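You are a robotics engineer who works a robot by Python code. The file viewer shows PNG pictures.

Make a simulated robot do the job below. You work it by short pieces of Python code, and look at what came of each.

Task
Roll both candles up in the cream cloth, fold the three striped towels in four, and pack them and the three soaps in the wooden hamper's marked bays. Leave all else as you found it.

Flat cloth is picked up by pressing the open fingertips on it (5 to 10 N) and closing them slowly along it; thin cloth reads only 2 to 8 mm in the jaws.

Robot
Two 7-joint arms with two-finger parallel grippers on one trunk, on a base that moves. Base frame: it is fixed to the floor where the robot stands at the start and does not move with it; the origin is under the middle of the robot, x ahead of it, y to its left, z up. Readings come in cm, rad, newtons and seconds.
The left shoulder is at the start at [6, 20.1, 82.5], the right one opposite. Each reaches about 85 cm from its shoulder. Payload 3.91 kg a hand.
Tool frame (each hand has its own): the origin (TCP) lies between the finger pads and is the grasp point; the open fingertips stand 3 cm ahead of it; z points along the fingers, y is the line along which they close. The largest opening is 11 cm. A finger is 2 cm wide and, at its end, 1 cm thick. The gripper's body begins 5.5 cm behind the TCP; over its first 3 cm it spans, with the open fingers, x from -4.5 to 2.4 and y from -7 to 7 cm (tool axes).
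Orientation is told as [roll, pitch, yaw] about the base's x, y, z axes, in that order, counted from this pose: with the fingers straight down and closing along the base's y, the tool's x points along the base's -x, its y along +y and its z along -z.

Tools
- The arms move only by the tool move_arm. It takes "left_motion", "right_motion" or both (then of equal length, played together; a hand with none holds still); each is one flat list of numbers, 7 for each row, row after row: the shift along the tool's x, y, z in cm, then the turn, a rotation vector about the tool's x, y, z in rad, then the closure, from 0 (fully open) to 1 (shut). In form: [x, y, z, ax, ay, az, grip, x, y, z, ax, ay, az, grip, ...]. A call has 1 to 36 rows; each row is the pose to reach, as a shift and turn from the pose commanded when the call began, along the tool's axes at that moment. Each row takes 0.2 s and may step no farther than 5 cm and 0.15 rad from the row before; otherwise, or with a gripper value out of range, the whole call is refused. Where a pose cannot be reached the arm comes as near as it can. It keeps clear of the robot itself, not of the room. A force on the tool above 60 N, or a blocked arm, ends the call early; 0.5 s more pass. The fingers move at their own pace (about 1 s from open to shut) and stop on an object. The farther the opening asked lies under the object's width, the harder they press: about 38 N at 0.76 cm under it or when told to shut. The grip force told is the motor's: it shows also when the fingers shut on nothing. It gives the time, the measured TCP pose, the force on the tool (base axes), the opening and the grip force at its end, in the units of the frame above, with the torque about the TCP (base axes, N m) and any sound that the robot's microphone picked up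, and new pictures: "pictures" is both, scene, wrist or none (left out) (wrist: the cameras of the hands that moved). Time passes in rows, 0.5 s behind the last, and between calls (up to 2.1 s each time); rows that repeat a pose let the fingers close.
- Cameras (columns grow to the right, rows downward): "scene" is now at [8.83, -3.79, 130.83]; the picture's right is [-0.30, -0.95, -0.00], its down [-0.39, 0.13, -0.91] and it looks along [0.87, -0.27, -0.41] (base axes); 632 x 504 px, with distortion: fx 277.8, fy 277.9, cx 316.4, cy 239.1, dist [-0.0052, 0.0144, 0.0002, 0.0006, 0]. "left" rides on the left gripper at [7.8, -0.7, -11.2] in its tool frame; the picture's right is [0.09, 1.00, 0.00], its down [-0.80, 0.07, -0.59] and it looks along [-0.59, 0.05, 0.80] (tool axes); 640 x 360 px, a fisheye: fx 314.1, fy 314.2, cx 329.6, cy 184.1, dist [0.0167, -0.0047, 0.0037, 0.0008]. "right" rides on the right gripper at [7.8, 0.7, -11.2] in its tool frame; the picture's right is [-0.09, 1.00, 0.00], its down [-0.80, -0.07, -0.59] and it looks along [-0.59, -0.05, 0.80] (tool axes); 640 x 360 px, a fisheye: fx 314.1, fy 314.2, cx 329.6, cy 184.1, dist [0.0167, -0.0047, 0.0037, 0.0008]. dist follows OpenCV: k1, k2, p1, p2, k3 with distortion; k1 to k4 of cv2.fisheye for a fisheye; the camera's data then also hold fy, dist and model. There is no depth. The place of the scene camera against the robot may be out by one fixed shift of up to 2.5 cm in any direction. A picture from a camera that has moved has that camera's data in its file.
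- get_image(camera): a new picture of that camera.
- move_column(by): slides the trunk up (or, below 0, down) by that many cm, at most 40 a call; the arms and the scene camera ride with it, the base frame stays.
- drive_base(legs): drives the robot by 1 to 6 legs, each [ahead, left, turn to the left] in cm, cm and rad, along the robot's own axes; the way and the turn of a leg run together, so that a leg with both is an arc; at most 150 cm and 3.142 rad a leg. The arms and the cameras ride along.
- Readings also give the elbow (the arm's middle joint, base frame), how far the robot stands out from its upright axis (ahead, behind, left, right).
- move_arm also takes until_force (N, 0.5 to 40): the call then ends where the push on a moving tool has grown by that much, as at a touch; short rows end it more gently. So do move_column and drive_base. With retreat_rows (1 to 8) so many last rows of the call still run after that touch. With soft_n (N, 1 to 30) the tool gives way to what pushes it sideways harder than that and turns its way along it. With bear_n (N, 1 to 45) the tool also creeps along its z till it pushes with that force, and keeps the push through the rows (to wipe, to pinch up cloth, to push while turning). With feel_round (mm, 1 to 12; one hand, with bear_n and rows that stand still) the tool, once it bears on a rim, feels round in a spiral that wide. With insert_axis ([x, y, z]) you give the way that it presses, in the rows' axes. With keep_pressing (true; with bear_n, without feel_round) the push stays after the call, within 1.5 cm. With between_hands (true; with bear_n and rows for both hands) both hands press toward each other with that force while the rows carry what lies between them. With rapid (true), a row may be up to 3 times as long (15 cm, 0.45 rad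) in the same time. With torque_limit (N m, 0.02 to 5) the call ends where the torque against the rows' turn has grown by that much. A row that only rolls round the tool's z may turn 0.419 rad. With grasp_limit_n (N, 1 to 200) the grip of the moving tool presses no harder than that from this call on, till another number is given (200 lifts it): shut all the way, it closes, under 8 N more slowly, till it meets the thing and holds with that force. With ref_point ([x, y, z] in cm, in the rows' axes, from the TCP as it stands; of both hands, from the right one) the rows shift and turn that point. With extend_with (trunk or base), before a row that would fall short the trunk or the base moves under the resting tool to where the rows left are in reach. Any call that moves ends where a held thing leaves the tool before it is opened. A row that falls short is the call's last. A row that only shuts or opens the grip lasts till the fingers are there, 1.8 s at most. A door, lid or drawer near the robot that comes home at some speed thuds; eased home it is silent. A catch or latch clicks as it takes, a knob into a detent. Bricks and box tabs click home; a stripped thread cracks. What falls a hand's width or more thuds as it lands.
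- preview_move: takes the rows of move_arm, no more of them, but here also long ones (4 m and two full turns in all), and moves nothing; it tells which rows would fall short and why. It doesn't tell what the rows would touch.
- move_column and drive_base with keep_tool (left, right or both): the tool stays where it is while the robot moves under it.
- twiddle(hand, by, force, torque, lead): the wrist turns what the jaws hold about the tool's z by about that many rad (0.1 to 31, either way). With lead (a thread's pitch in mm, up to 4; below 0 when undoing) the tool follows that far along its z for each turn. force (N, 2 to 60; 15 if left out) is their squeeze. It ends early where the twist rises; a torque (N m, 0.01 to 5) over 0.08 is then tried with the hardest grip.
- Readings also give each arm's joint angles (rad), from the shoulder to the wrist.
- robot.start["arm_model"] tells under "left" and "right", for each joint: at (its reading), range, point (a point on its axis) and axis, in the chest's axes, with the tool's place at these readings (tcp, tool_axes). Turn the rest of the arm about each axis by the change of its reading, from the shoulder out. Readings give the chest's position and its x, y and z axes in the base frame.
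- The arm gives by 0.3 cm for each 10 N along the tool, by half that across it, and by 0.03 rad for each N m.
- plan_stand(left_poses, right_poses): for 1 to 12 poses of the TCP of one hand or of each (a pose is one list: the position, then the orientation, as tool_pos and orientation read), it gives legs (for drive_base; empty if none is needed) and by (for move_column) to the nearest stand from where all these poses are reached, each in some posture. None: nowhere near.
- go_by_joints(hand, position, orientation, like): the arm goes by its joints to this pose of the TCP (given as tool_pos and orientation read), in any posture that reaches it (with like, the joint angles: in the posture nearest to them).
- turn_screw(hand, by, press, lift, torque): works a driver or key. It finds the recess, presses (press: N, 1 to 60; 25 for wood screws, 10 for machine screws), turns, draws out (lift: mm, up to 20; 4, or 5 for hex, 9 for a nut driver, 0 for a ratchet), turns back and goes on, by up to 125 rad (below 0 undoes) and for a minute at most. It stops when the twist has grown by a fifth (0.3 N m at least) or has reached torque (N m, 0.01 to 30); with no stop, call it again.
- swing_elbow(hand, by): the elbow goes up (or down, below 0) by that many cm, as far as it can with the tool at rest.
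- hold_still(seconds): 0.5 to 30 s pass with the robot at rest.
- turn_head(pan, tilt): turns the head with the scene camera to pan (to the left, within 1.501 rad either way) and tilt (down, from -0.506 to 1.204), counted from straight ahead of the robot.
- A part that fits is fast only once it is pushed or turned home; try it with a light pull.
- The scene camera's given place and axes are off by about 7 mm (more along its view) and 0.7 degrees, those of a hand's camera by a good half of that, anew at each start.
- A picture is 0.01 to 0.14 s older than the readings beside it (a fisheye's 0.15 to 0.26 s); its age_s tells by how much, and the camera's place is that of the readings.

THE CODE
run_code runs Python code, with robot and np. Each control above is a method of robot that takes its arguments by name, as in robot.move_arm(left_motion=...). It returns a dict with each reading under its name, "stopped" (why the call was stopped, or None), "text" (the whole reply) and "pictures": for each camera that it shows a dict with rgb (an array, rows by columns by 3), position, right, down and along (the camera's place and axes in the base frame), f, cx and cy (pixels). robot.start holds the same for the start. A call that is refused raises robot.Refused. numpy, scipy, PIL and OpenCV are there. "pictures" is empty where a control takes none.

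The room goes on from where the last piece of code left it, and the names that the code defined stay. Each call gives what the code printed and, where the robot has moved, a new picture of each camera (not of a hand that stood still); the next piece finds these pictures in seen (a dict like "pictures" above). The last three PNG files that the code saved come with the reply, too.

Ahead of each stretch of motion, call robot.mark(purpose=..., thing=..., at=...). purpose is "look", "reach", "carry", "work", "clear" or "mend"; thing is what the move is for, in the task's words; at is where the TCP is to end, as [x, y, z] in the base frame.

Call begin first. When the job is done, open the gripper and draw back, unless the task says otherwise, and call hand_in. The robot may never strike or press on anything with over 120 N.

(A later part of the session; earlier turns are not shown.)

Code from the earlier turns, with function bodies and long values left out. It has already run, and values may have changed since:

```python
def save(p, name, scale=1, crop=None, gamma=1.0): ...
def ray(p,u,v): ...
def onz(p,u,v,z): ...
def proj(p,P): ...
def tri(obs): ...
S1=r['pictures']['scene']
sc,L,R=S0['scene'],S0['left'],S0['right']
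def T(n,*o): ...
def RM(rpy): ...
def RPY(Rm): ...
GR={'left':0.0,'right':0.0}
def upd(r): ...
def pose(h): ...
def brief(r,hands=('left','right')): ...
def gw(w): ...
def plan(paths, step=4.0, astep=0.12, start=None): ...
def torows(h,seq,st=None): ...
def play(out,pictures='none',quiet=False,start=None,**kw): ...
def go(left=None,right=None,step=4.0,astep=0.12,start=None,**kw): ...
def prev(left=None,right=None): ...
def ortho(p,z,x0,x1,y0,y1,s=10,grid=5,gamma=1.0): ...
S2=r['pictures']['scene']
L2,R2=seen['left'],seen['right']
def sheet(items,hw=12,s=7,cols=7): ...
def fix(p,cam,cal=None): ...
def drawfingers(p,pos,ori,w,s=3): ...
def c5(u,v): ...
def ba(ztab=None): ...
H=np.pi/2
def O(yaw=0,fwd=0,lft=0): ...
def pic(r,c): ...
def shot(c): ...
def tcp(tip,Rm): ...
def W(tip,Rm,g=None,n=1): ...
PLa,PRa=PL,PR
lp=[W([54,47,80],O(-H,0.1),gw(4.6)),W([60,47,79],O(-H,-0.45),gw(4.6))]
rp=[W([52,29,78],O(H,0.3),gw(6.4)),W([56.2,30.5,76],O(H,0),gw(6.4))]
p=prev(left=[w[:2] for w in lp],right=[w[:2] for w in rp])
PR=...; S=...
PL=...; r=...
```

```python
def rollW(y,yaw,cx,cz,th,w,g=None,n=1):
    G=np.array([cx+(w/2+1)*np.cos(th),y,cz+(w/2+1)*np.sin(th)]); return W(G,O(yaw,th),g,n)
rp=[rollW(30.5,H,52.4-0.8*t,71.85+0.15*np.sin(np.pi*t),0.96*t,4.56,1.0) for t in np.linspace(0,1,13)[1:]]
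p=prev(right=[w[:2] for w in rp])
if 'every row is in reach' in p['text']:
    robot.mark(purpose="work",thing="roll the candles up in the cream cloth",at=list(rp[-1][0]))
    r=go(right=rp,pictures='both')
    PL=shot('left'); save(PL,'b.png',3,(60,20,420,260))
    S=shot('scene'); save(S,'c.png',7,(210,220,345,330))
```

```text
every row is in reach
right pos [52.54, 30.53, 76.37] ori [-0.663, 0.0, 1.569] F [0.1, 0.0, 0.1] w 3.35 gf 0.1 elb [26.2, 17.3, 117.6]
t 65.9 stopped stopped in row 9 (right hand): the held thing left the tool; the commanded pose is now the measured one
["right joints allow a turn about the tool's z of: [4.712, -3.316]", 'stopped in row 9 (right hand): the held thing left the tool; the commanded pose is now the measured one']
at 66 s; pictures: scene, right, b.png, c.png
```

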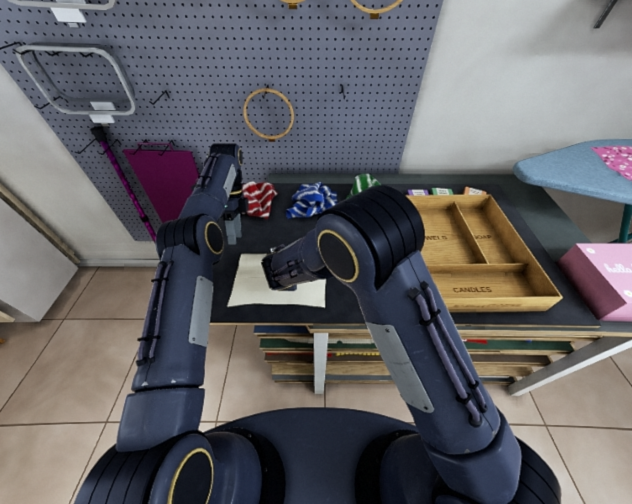

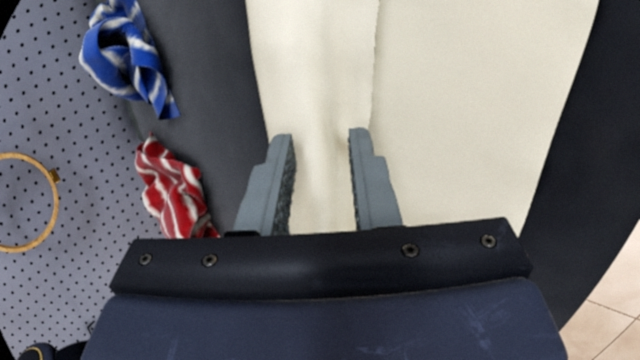

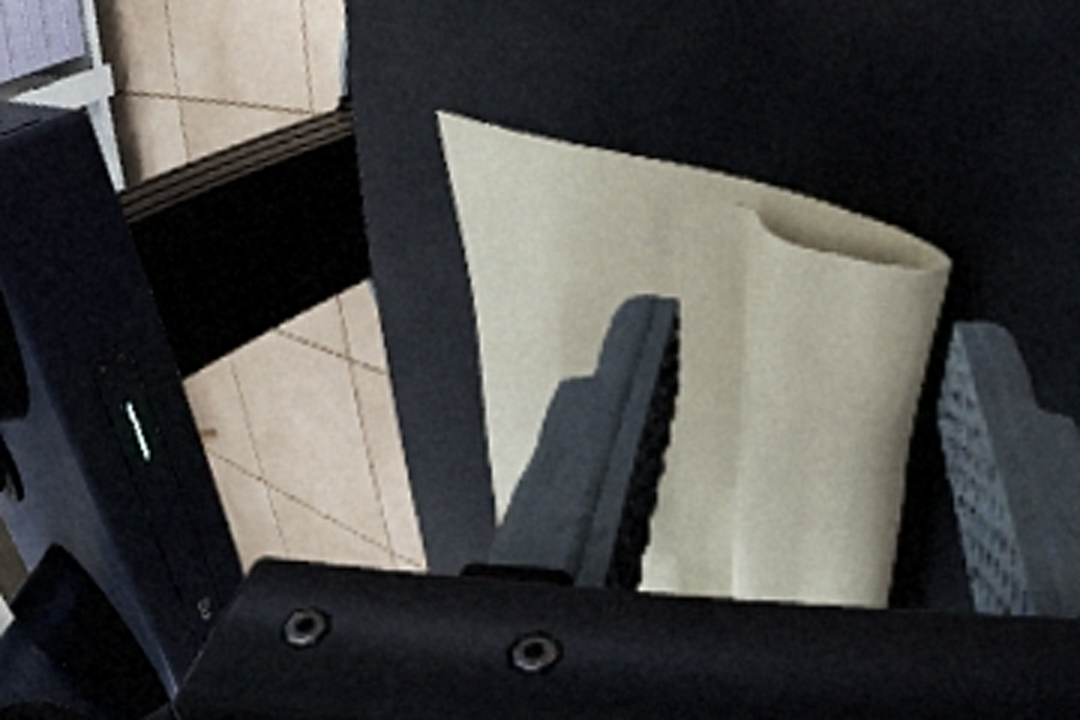

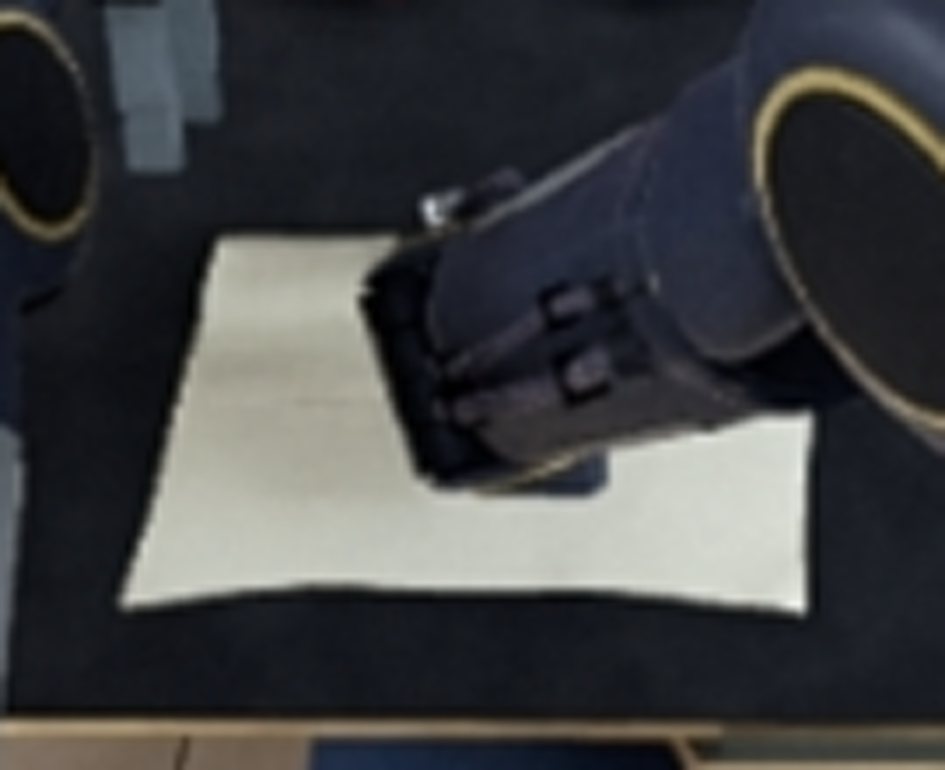

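```python
PR=shot('right')
def enh(im,lo=None,hi=None):
    g=im.astype(float); m=g.mean(2); sel=m>0.6*m.max()
    lo=np.percentile(m[sel],2)-15 if lo is None else lo; hi=np.percentile(m[sel],99.5)+3 if hi is None else hi
    return np.clip((g-lo)/(hi-lo)*255,0,255).astype(np.uint8)
save(np.hstack([enh(ortho(PL,71.4,40,68,28,52,25,2,1)),enh(ortho(PR,71.4,40,68,16,40,25,2,1))]),'a.png')
save(enh(PL['rgb'][30:240,180:400]),'b.png',5)
save(enh(PR['rgb'][0:240,220:620]),'c.png',3)
```

```text
at 68 s; pictures: a.png, b.png, c.png
```

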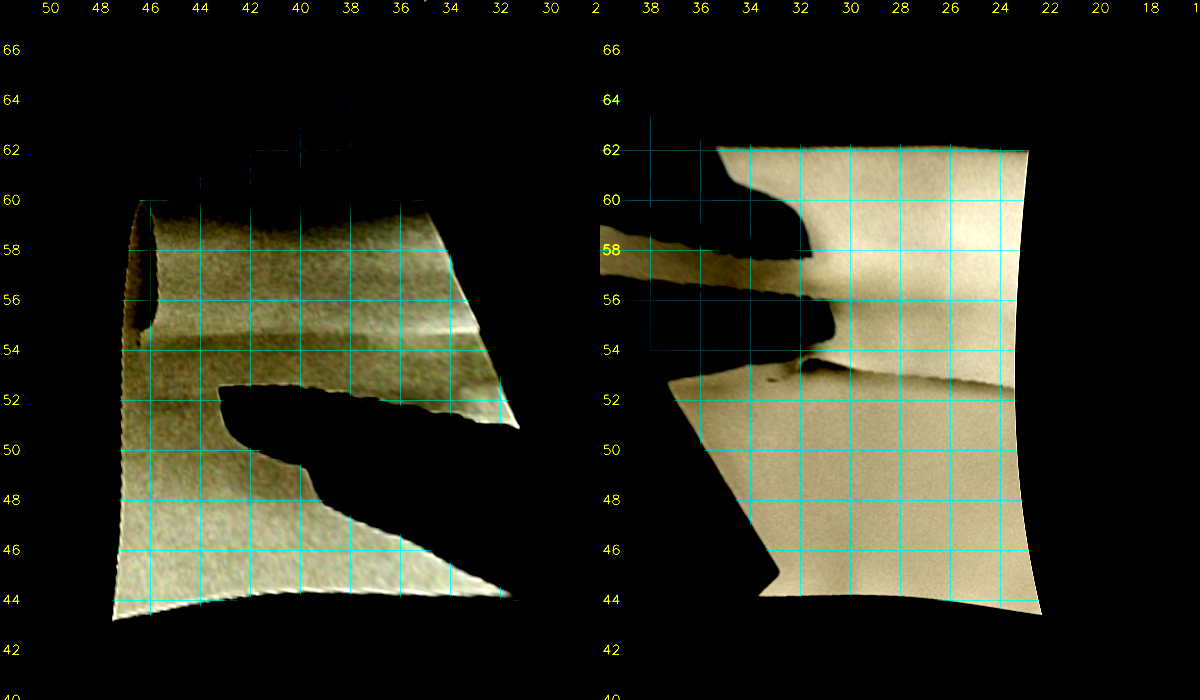

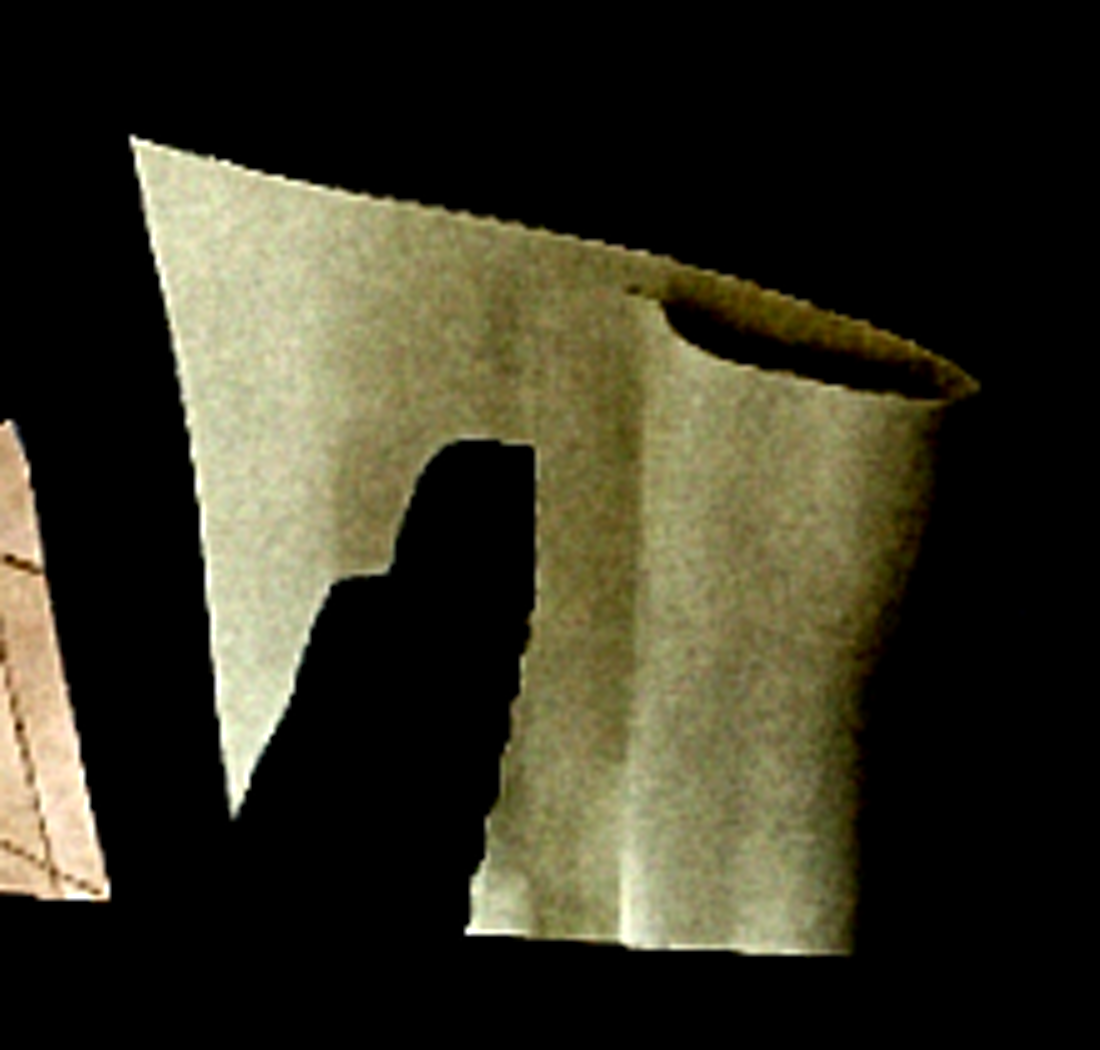

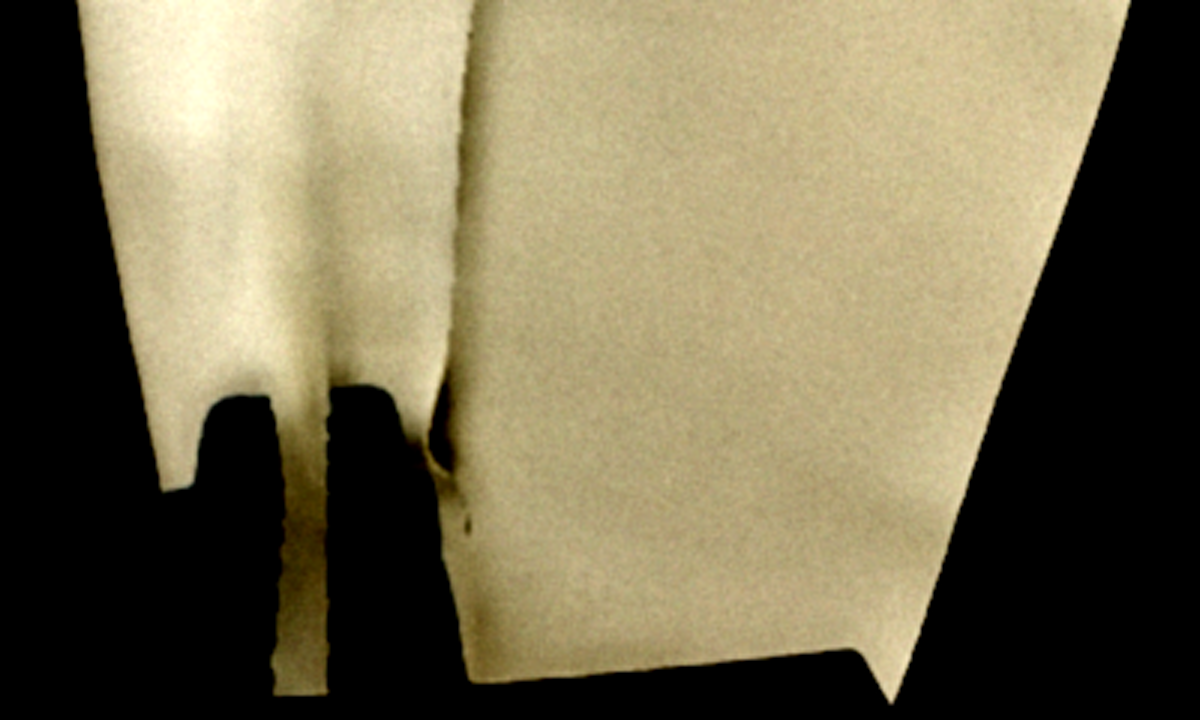

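```python
robot.mark(purpose="reach",thing="candles in the cream cloth",at=[60,28,76.7])
GR['right']=gw(0.5)
r=go(left=[W([60,43,77],O(-H,-0.2),gw(1.3),3),W([60,39.5,75.2],O(-H,0),gw(1.3),3),W([60,39.5,74.0],O(-H,0),gw(1.3),2)],
     right=[W([55.5,29.5,76],O(H,0.35),gw(1.3),3),W([60,27.8,75.2],O(H,0),gw(1.3),3),W([60,27.8,74.0],O(H,0),gw(1.3),2)])
r=go(left=[(None,None,None,6)],right=[(None,None,None,6)],bear_n=3,pictures='wrist')
```

```text
left pos [59.89, 39.45, 77.02] ori [0.0, 0.0, -1.571] F [0.3, -0.1, 0.4] w 1.35 gf 0.1 elb [33.8, 45.5, 114.2]
right pos [59.98, 27.8, 76.99] ori [0.0, 0.0, 1.571] F [0.0, 0.0, 0.1] w 1.38 gf 0.0 elb [37.0, 8.6, 107.2]
t 69.7 stopped None
["left joints allow a turn about the tool's z of: [1.92, -2.618]", "right joints allow a turn about the tool's z of: [2.618, -2.269]"]
left pos [59.89, 39.48, 76.5] ori [0.002, 0.0, -1.571] F [0.1, 0.5, 3.5] w 1.35 gf 0.0 elb [34.0, 45.5, 113.9]
right pos [59.99, 27.81, 76.58] ori [-0.002, 0.0, 1.571] F [0.0, 0.2, 3.6] w 1.38 gf 0.1 elb [37.0, 8.6, 107.0]
t 71.1 stopped None
["left joints allow a turn about the tool's z of: [1.92, -2.618]", "right joints allow a turn about the tool's z of: [2.618, -2.269]"]
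at 71 s; pictures: scene, right, left
```

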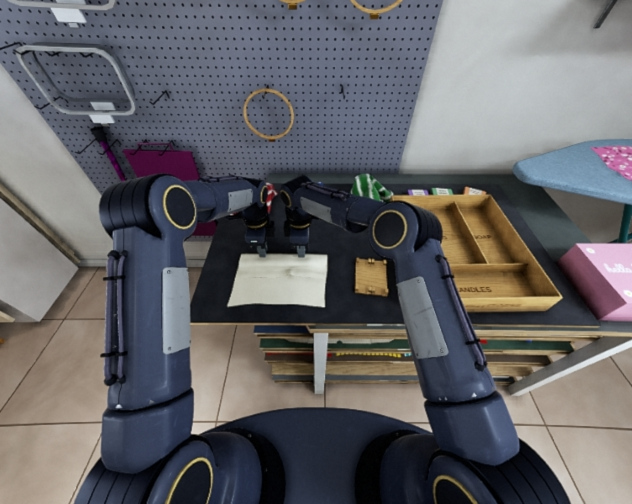

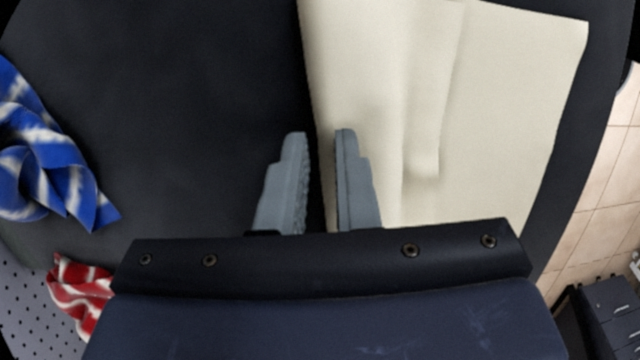

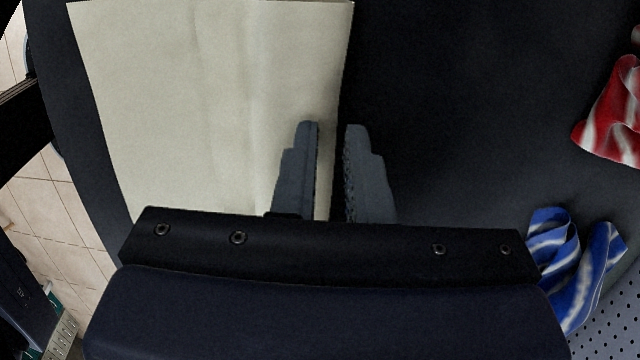

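```python
PL0,PR0=shot('left'),shot('right')
robot.mark(purpose="work",thing="roll the candles up in the cream cloth",at=[56,27.8,76.6])
pl,_=pose('left');pr,_=pose('right')
r=go(left=[(pl+[-4,0,0],None,None,10)],right=[(pr+[-4,0,0],None,None,10)],bear_n=3,pictures='wrist')
PL,PR=shot('left'),shot('right')
def pair(PL,PR,z=71.5,x0=40,x1=66): return np.hstack([enh(ortho(PL,z,x0,x1,32,50,22,2,1)),enh(ortho(PR,z,x0,x1,18,36,22,2,1))])
save(np.hstack([pair(PL0,PR0),pair(PL,PR)]),'a.png')
```

```text
left pos [55.96, 39.47, 76.53] ori [0.0, 0.002, -1.572] F [0.0, 0.2, 4.3] w 1.35 gf 0.0 elb [32.1, 46.1, 116.4]
right pos [56.02, 27.79, 76.58] ori [-0.002, 0.002, 1.571] F [0.6, 0.2, 4.4] w 1.27 gf 0.0 elb [36.0, 7.3, 110.0]
t 73.6 stopped None
["left joints allow a turn about the tool's z of: [2.094, -2.618]", "right joints allow a turn about the tool's z of: [2.618, -2.443]"]
at 74 s; pictures: scene, right, left, a.png
```

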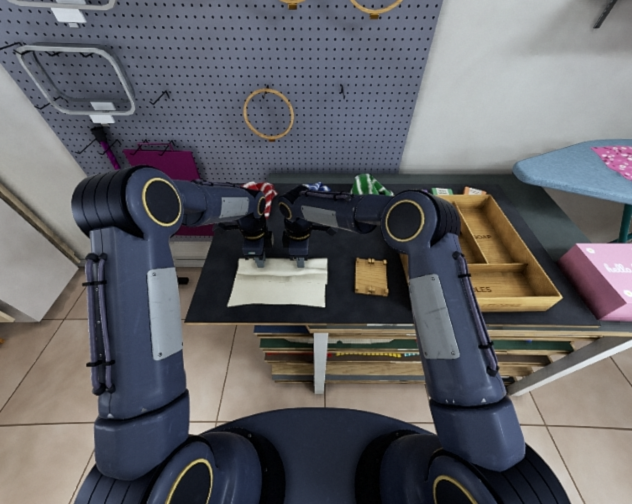

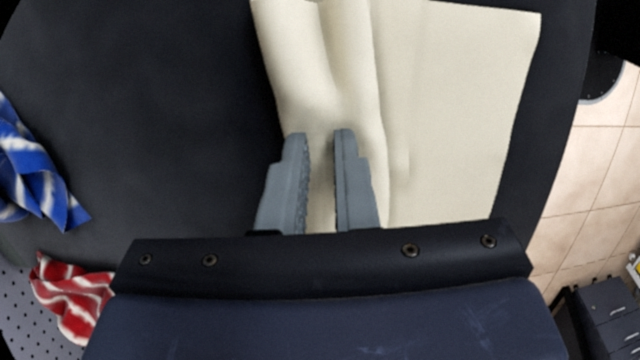

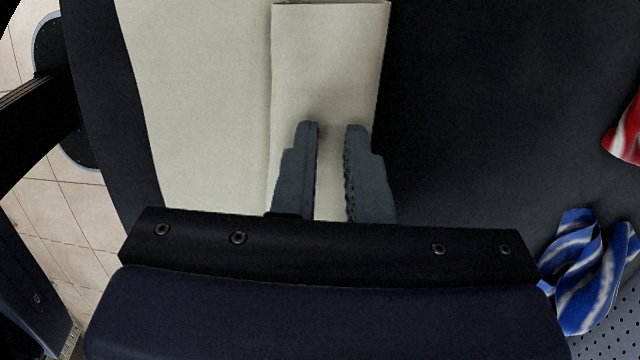

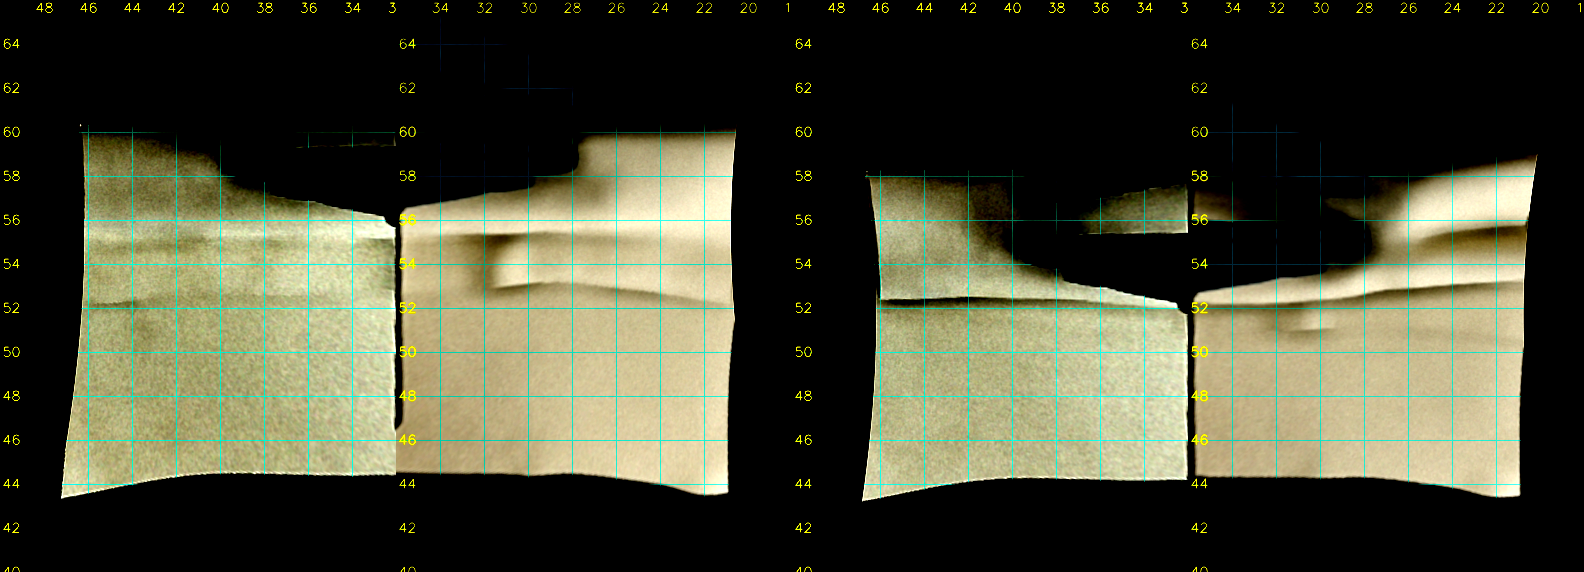

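```python
robot.mark(purpose="work",thing="roll the candles up in the cream cloth",at=[51,27.8,76.6])
pl,_=pose('left');pr,_=pose('right')
r=go(left=[(pl+[-5,0,0],None,None,12)],right=[(pr+[-5,0,0],None,None,12)],bear_n=3,pictures='wrist')
PL,PR,S=shot('left'),shot('right'),shot('scene')
def pair(PL,PR,z=71.5,x0=38,x1=64,s=30): return np.hstack([ortho(PL,z,x0,x1,32,50,s,2,1),ortho(PR,z,x0,x1,18,36,s,2,1.6)])
save(pair(PL,PR),'a.png'); save(S,'c.png',7,(210,220,345,330))
```

```text
left pos [50.95, 39.46, 76.61] ori [0.003, 0.0, -1.571] F [0.6, 0.1, 4.8] w 1.24 gf 0.2 elb [29.6, 46.7, 119.1]
right pos [51.03, 27.78, 76.68] ori [-0.002, 0.002, 1.571] F [0.0, -0.5, 4.3] w 1.27 gf 0.0 elb [34.4, 6.4, 113.1]
t 76.6 stopped None
["left joints allow a turn about the tool's z of: [2.094, -2.618]", "right joints allow a turn about the tool's z of: [2.618, -2.618]"]
at 77 s; pictures: scene, right, left, a.png, c.png
```

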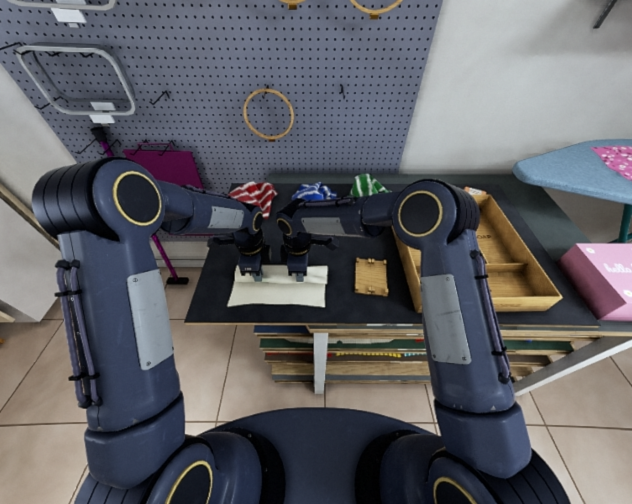

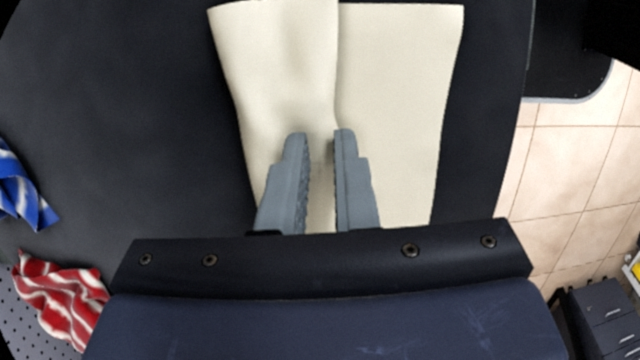

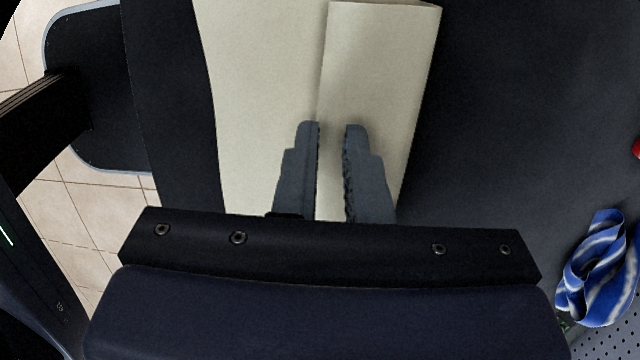

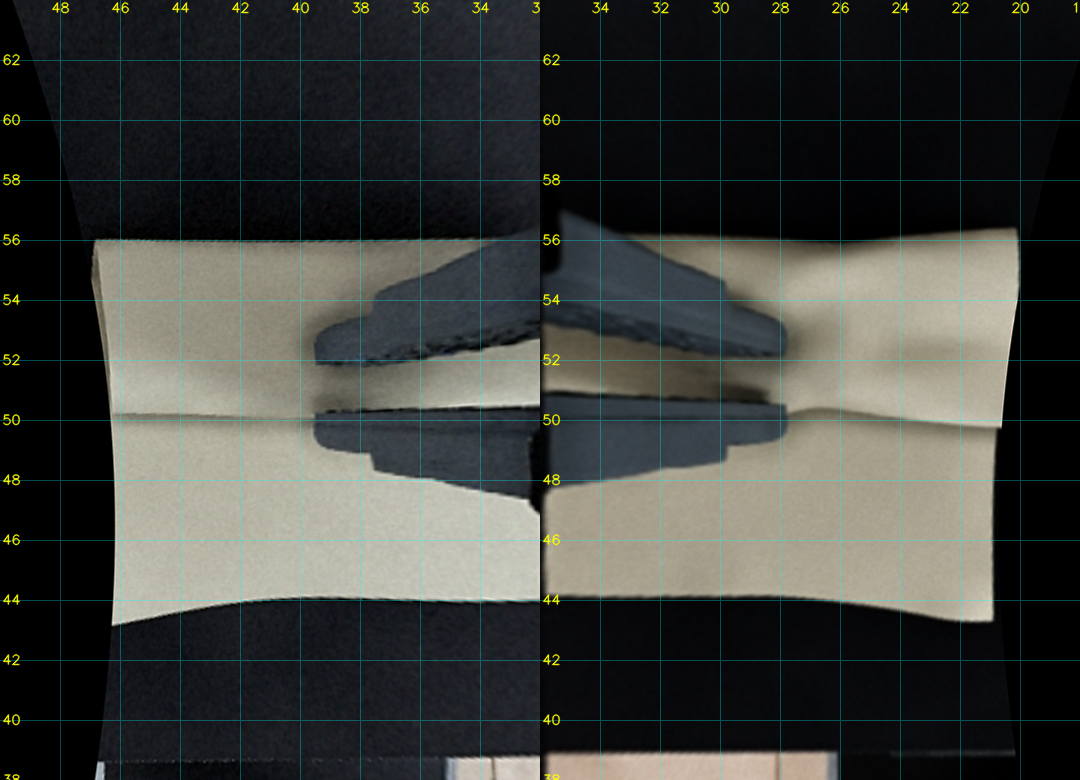

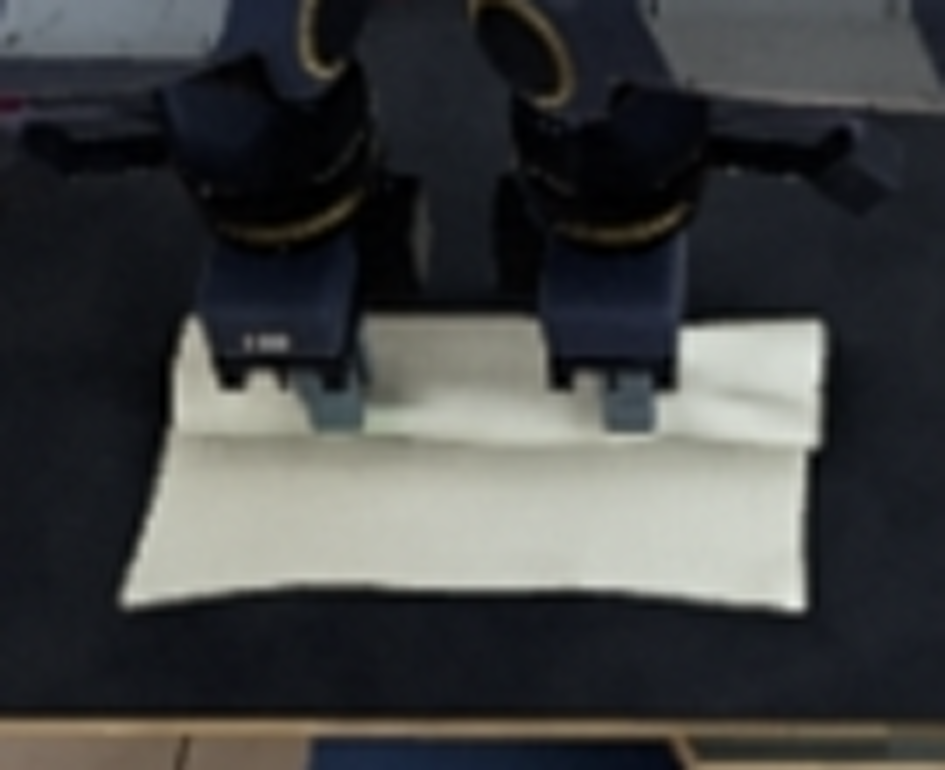

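```python
def stroke(x0,D,z0=74.0):
    pl,_=pose('left');pr,_=pose('right'); x=pl[0]
    seq=[(x,75.0,2),(x0,75.0,2),(x0,z0,2)]
    robot.mark(purpose="work",thing="roll the candles up in the cream cloth",at=[x0-D,27.8,76.7])
    go(left=[W([a,39.5,z],O(-H),gw(1.3),n) for a,z,n in seq],right=[W([a,27.8,z],O(H),gw(1.3),n) for a,z,n in seq],quiet=True)
    pl,_=pose('left');pr,_=pose('right'); n=int(round(D/0.45))
    return go(left=[(None,None,None,3),(pl+[-D,0,0],None,None,n)],right=[(None,None,None,3),(pr+[-D,0,0],None,None,n)],bear_n=3,pictures='wrist')
r=stroke(55.5,9.0)
PL,PR,S=shot('left'),shot('right'),shot('scene')
save(pair(PL,PR,71.5,36,58),'a.png'); save(S,'c.png',7,(210,220,345,330))
```

```text
left pos [46.44, 39.53, 76.55] ori [0.003, 0.0, -1.571] F [0.1, -0.4, 3.6] w 1.24 gf 0.0 elb [27.5, 47.2, 120.9]
right pos [46.48, 27.8, 76.61] ori [-0.002, -0.005, 1.571] F [0.2, -0.6, 4.5] w 1.3 gf 0.2 elb [32.9, 6.1, 115.4]
t 83.1 stopped None
["left joints allow a turn about the tool's z of: [2.269, -2.618]", "right joints allow a turn about the tool's z of: [2.618, -2.618]"]
at 83 s; pictures: scene, right, left, a.png, c.png
```

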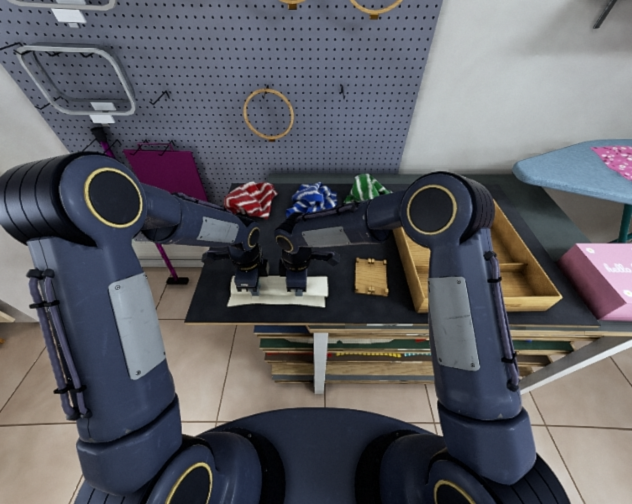

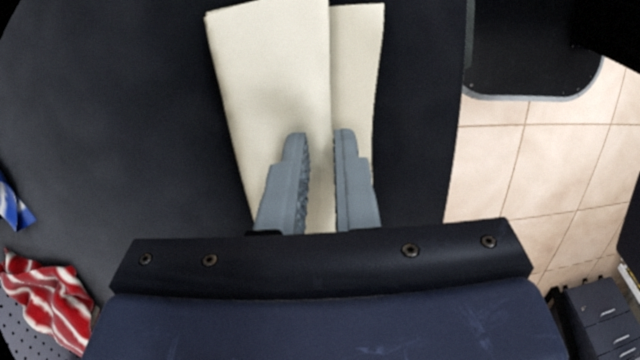

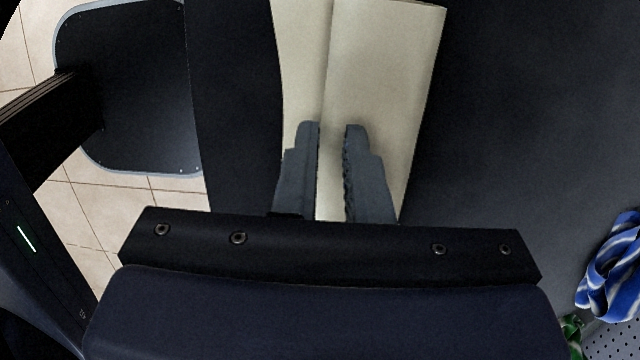

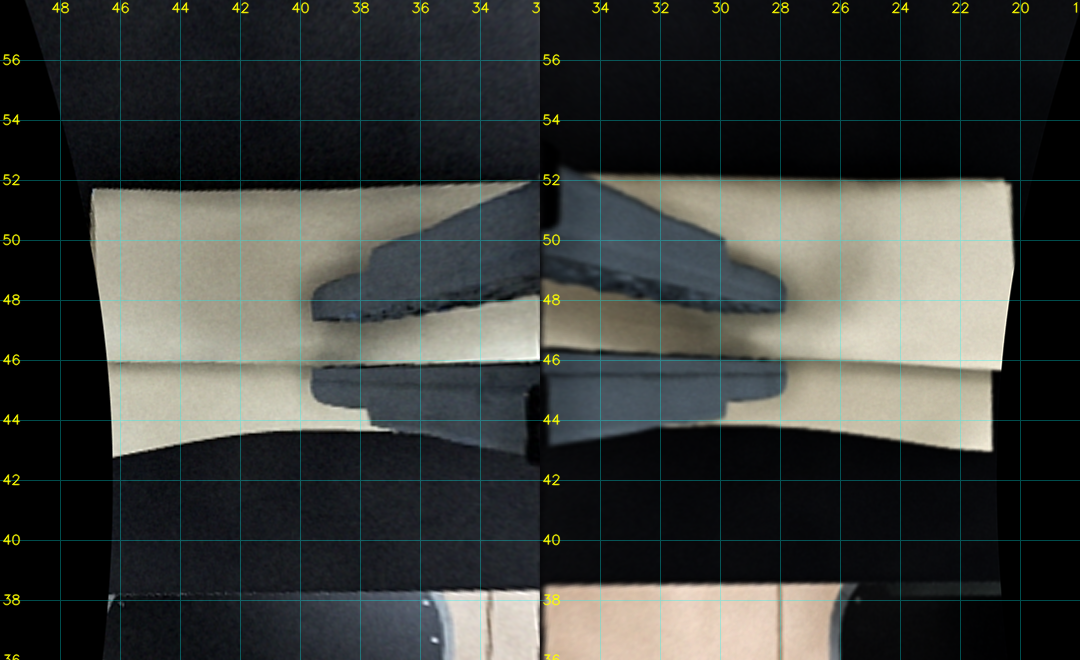

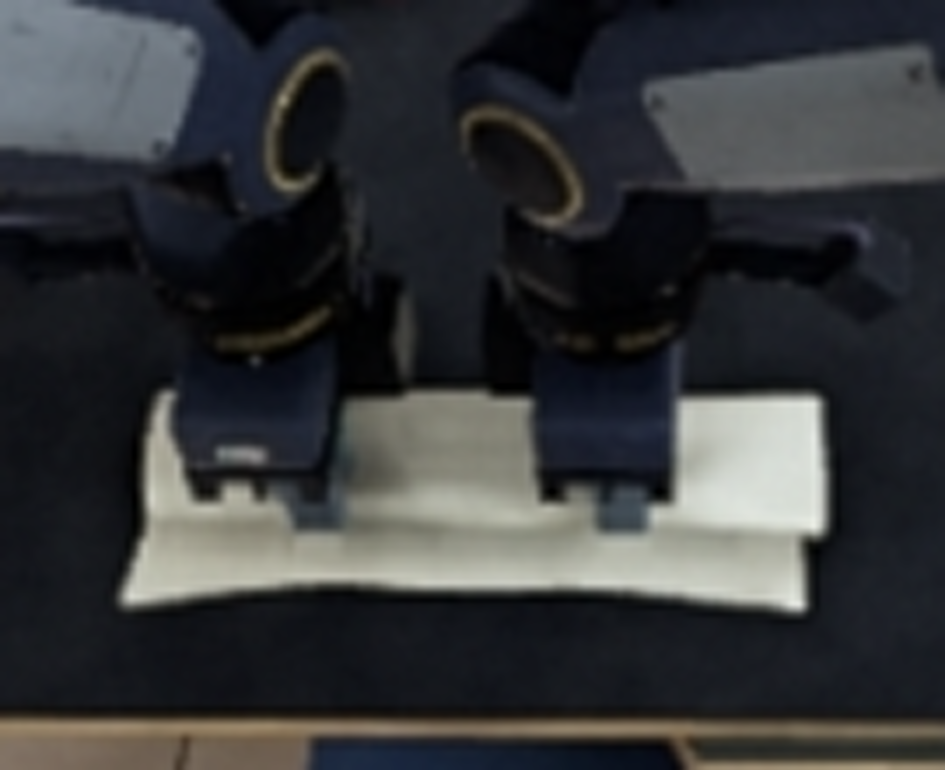

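```python
r=stroke(51.2,9.2)
PL,PR,S=shot('left'),shot('right'),shot('scene')
save(pair(PL,PR,72.3,34,54),'a.png'); save(S,'c.png',7,(210,240,345,340))
```

```text
left pos [42.03, 39.49, 76.63] ori [-0.002, -0.002, -1.571] F [-0.1, 0.0, 2.1] w 1.24 gf 0.0 elb [25.4, 47.5, 122.5]
right pos [41.93, 27.76, 76.71] ori [0.0, 0.005, 1.571] F [-0.2, 0.4, 4.0] w 1.27 gf 0.1 elb [31.2, 6.4, 117.4]
t 89.9 stopped None
["left joints allow a turn about the tool's z of: [2.269, -2.618]", "right joints allow a turn about the tool's z of: [2.618, -2.793]"]
at 90 s; pictures: scene, right, left, a.png, c.png
```

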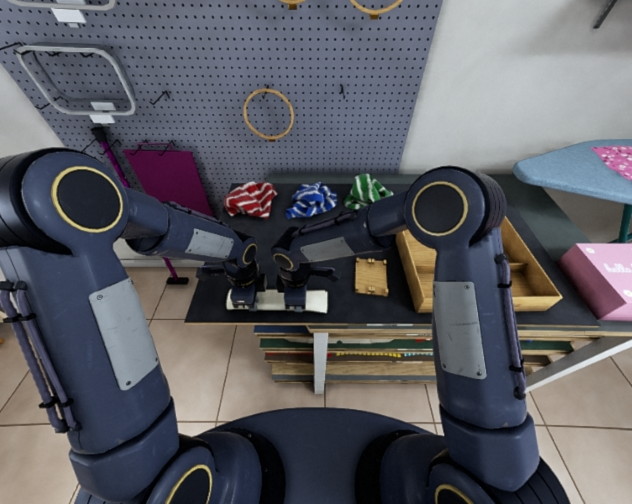

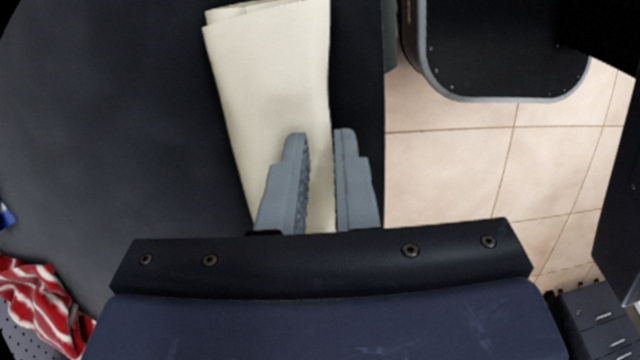

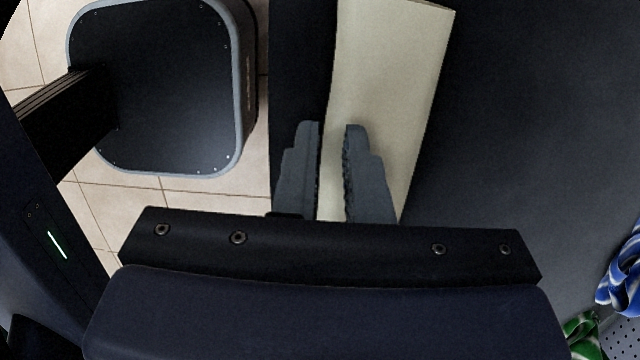

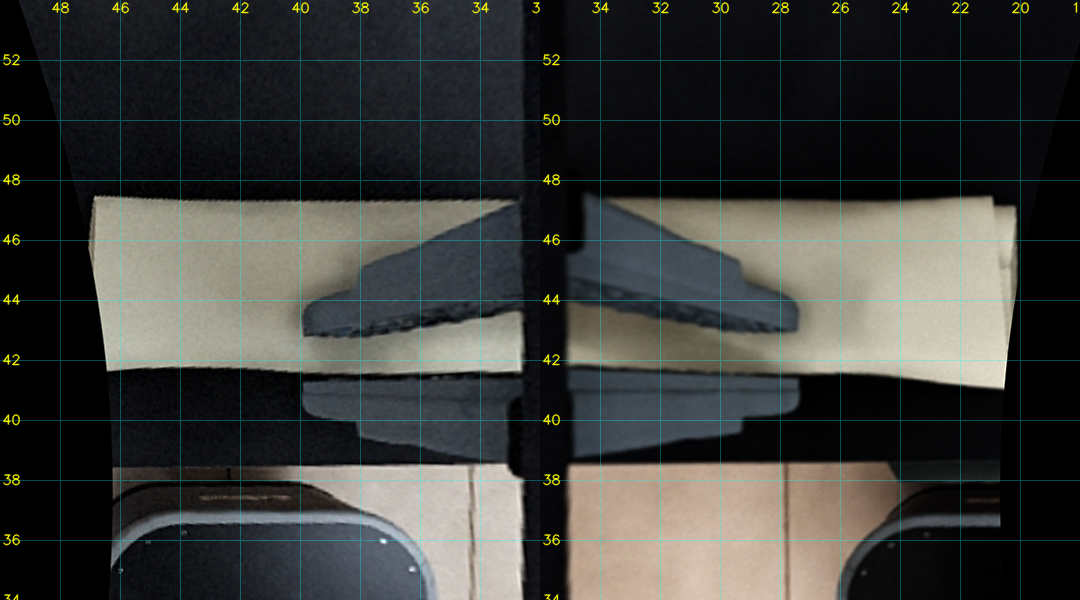

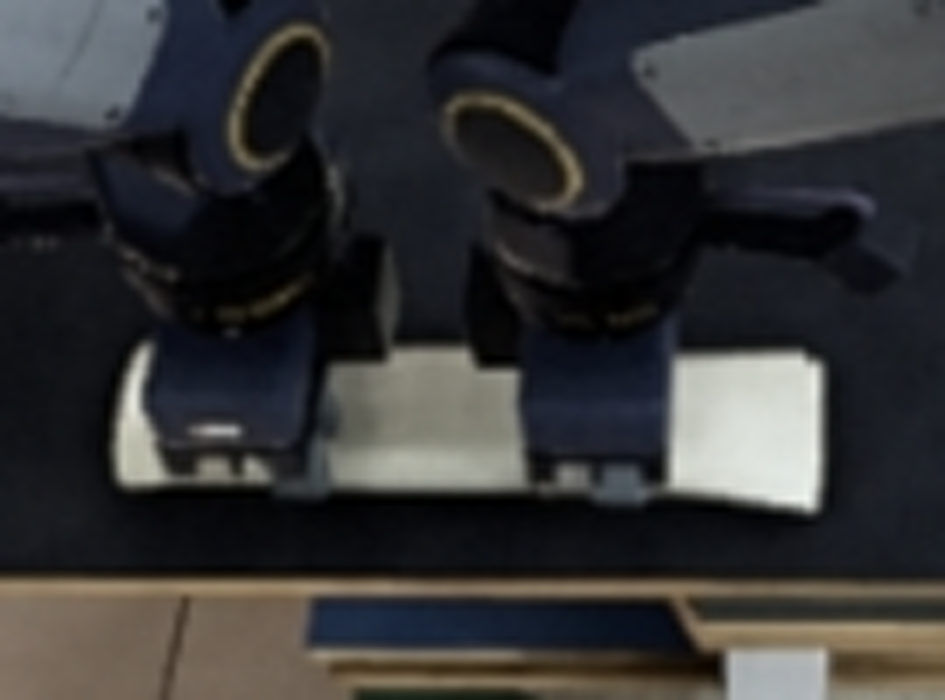

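```python
ZT=ba(71.22)
F2,FR2,FR,FL,Fs,F1=fix(S2,'scene'),fix(R2,'right'),fix(R,'right'),fix(L,'left'),fix(sc,'scene'),fix(S1,'scene')
T('divider junction',(F2,340+1032/7-.4,175+624/7-.4),(Fs,150+593/3,250+331/3),(F1,1116/2,655/2))
T('soap divider back top',(F2,340+795/7-.4,175+192/7-.4),(Fs,150+493/3,250+146/3),(F1,1079/2,490/2))
T('divider right top',(Fs,150+712/3,250+299/3),(FL,112/2.5,505/2.5),(FR2,221,183))
T('divider left top',(F2,340+527/7-.4,175+637/7-.4),(FR,1398/2.5,518/2.5),(FR2,409,169))
save(np.hstack([ortho(F2,78.0,38,88,-44,0,14,2,0.8),ortho(FR2,78.0,38,88,-44,0,14,2,0.8)]),'a.png')
save(np.hstack([ortho(F2,76.0,38,88,-44,0,14,2,0.8),ortho(FR2,76.0,38,88,-44,0,14,2,0.8)]),'b.png')
T('base front',(PL,236,100),(PL,236,100.1))
for z in (15,20,25,30): print(z,onz(PL,243,100,z),onz(PL,258,100,z),onz(PR,420,30,z))
```

```text
rms 0.7294036871490699 zt 71.02309090784973
scene [-0.26 -0.01 -0.32] [ 0.7  -0.18 -0.57] [-0.76  0.52  0.42]
left [-0.11  0.03 -0.06] [-0.33  0.12 -0.03] []
right [ 0.29 -0.18 -0.12] [ 0.33  0.37 -0.11] []
cNR [41.63 20.58 71.1 ]
cNL [41.75 47.77 71.06]
cFL [69.21 47.49 71.23]
cFR [68.93 19.95 71.22]
bNL [38.19 57.47 70.97]
bNR [ 39.06 -50.18  70.9 ]
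hFLb [41.64 -3.84 71.04]
hFRb [ 42.84 -38.66  70.98]
hFRt [ 42.99 -38.71  77.8 ]
hBRt [ 83.77 -37.31  77.89]
hBLt [82.15 -2.72 77.98]
divider junction [ 54.89 -26.11  75.5 ] [0.06, 0.12, 0.12]
soap divider back top [ 83.58 -25.9   74.28] [0.05, 0.12, 0.15]
divider right top [ 54.63 -37.13  75.64] [0.21, 0.3, 0.43]
divider left top [53.5  -4.77 76.06] [0.11, 0.15, 0.18]
base front [41.17 47.3  87.9 ] [0.0, 0.0]
15 [22.27 17.39 15.  ] [26.16 17.56 15.  ] [21.14 30.62 15.  ]
20 [23.57 19.44 20.  ] [27.19 19.6  20.  ] [22.51 29.88 20.  ]
25 [24.87 21.49 25.  ] [28.22 21.64 25.  ] [23.87 29.15 25.  ]
30 [26.16 23.54 30.  ] [29.25 23.68 30.  ] [25.23 28.41 30.  ]
at 90 s; pictures: a.png, b.png
```

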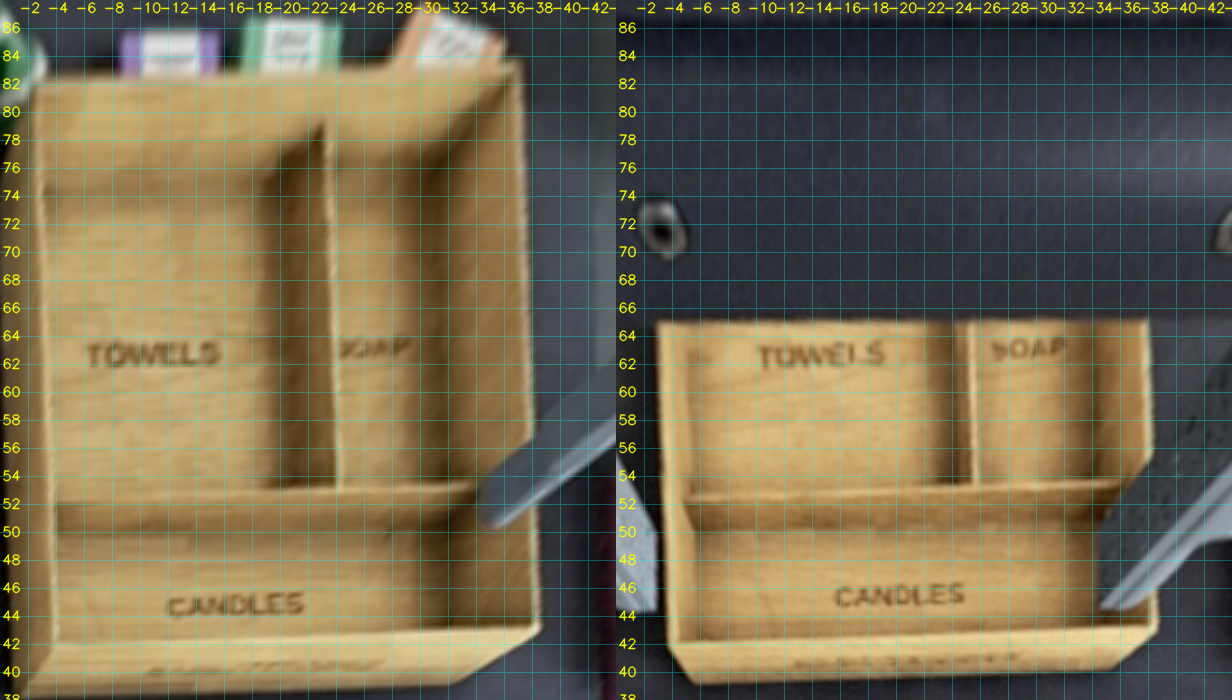

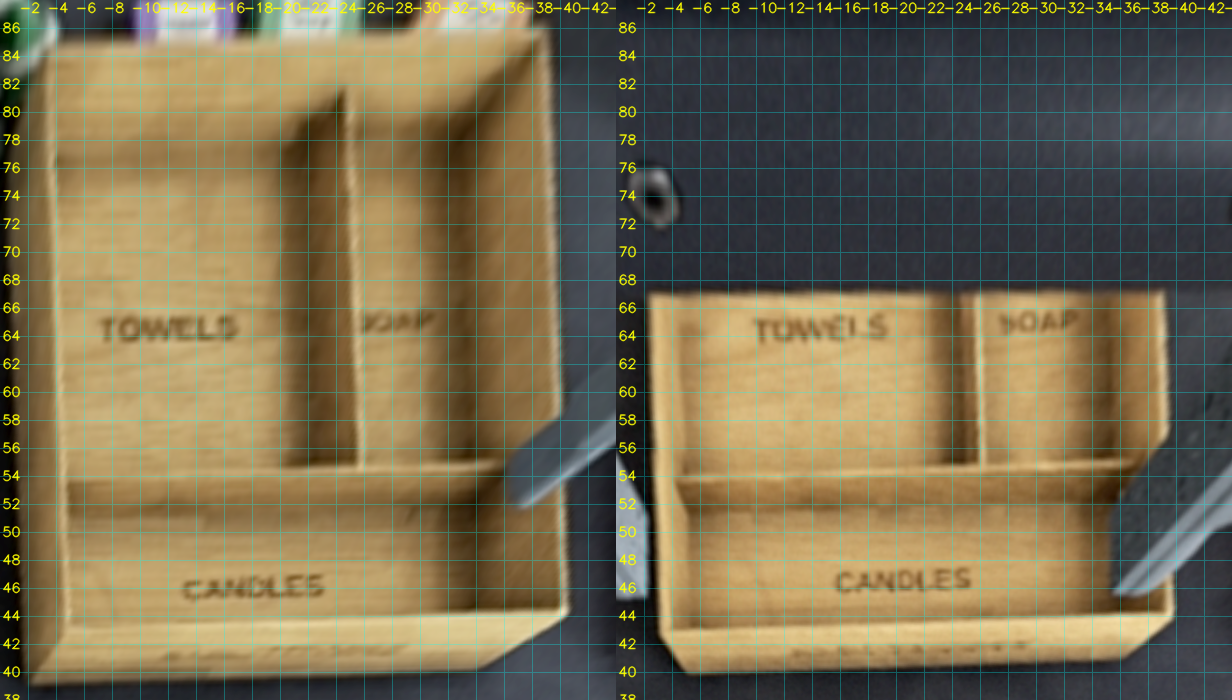

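```python
robot.mark(purpose="reach",thing="candle roll's two ends",at=[44.4,22.7,74.3])
r=go(left=[W([42.2,39.6,75.2],O(-H),gw(2),2),W([44.5,44.6,75.2],O(-H),gw(7.6),4),W([44.5,44.6,71.7],O(-H),gw(7.6),4)],
     right=[W([42.2,27.7,75.2],O(H),gw(2),2),W([44.3,22.7,75.2],O(H),gw(7.6),4),W([44.3,22.7,71.7],O(H),gw(7.6),4)],pictures='wrist')
```

```text
left pos [44.49, 44.61, 74.63] ori [-0.007, 0.002, -1.571] F [0.0, -0.4, 0.2] w 7.59 gf 0.1 elb [27.0, 49.9, 120.6]
right pos [44.32, 22.67, 74.56] ori [0.003, 0.0, 1.571] F [-0.2, -0.1, 0.0] w 7.56 gf 0.1 elb [32.2, 3.4, 116.6]
t 92.4 stopped None
["left joints allow a turn about the tool's z of: [2.094, -5.585]", "right joints allow a turn about the tool's z of: [4.887, -2.793]"]
at 92 s; pictures: scene, right, left
```

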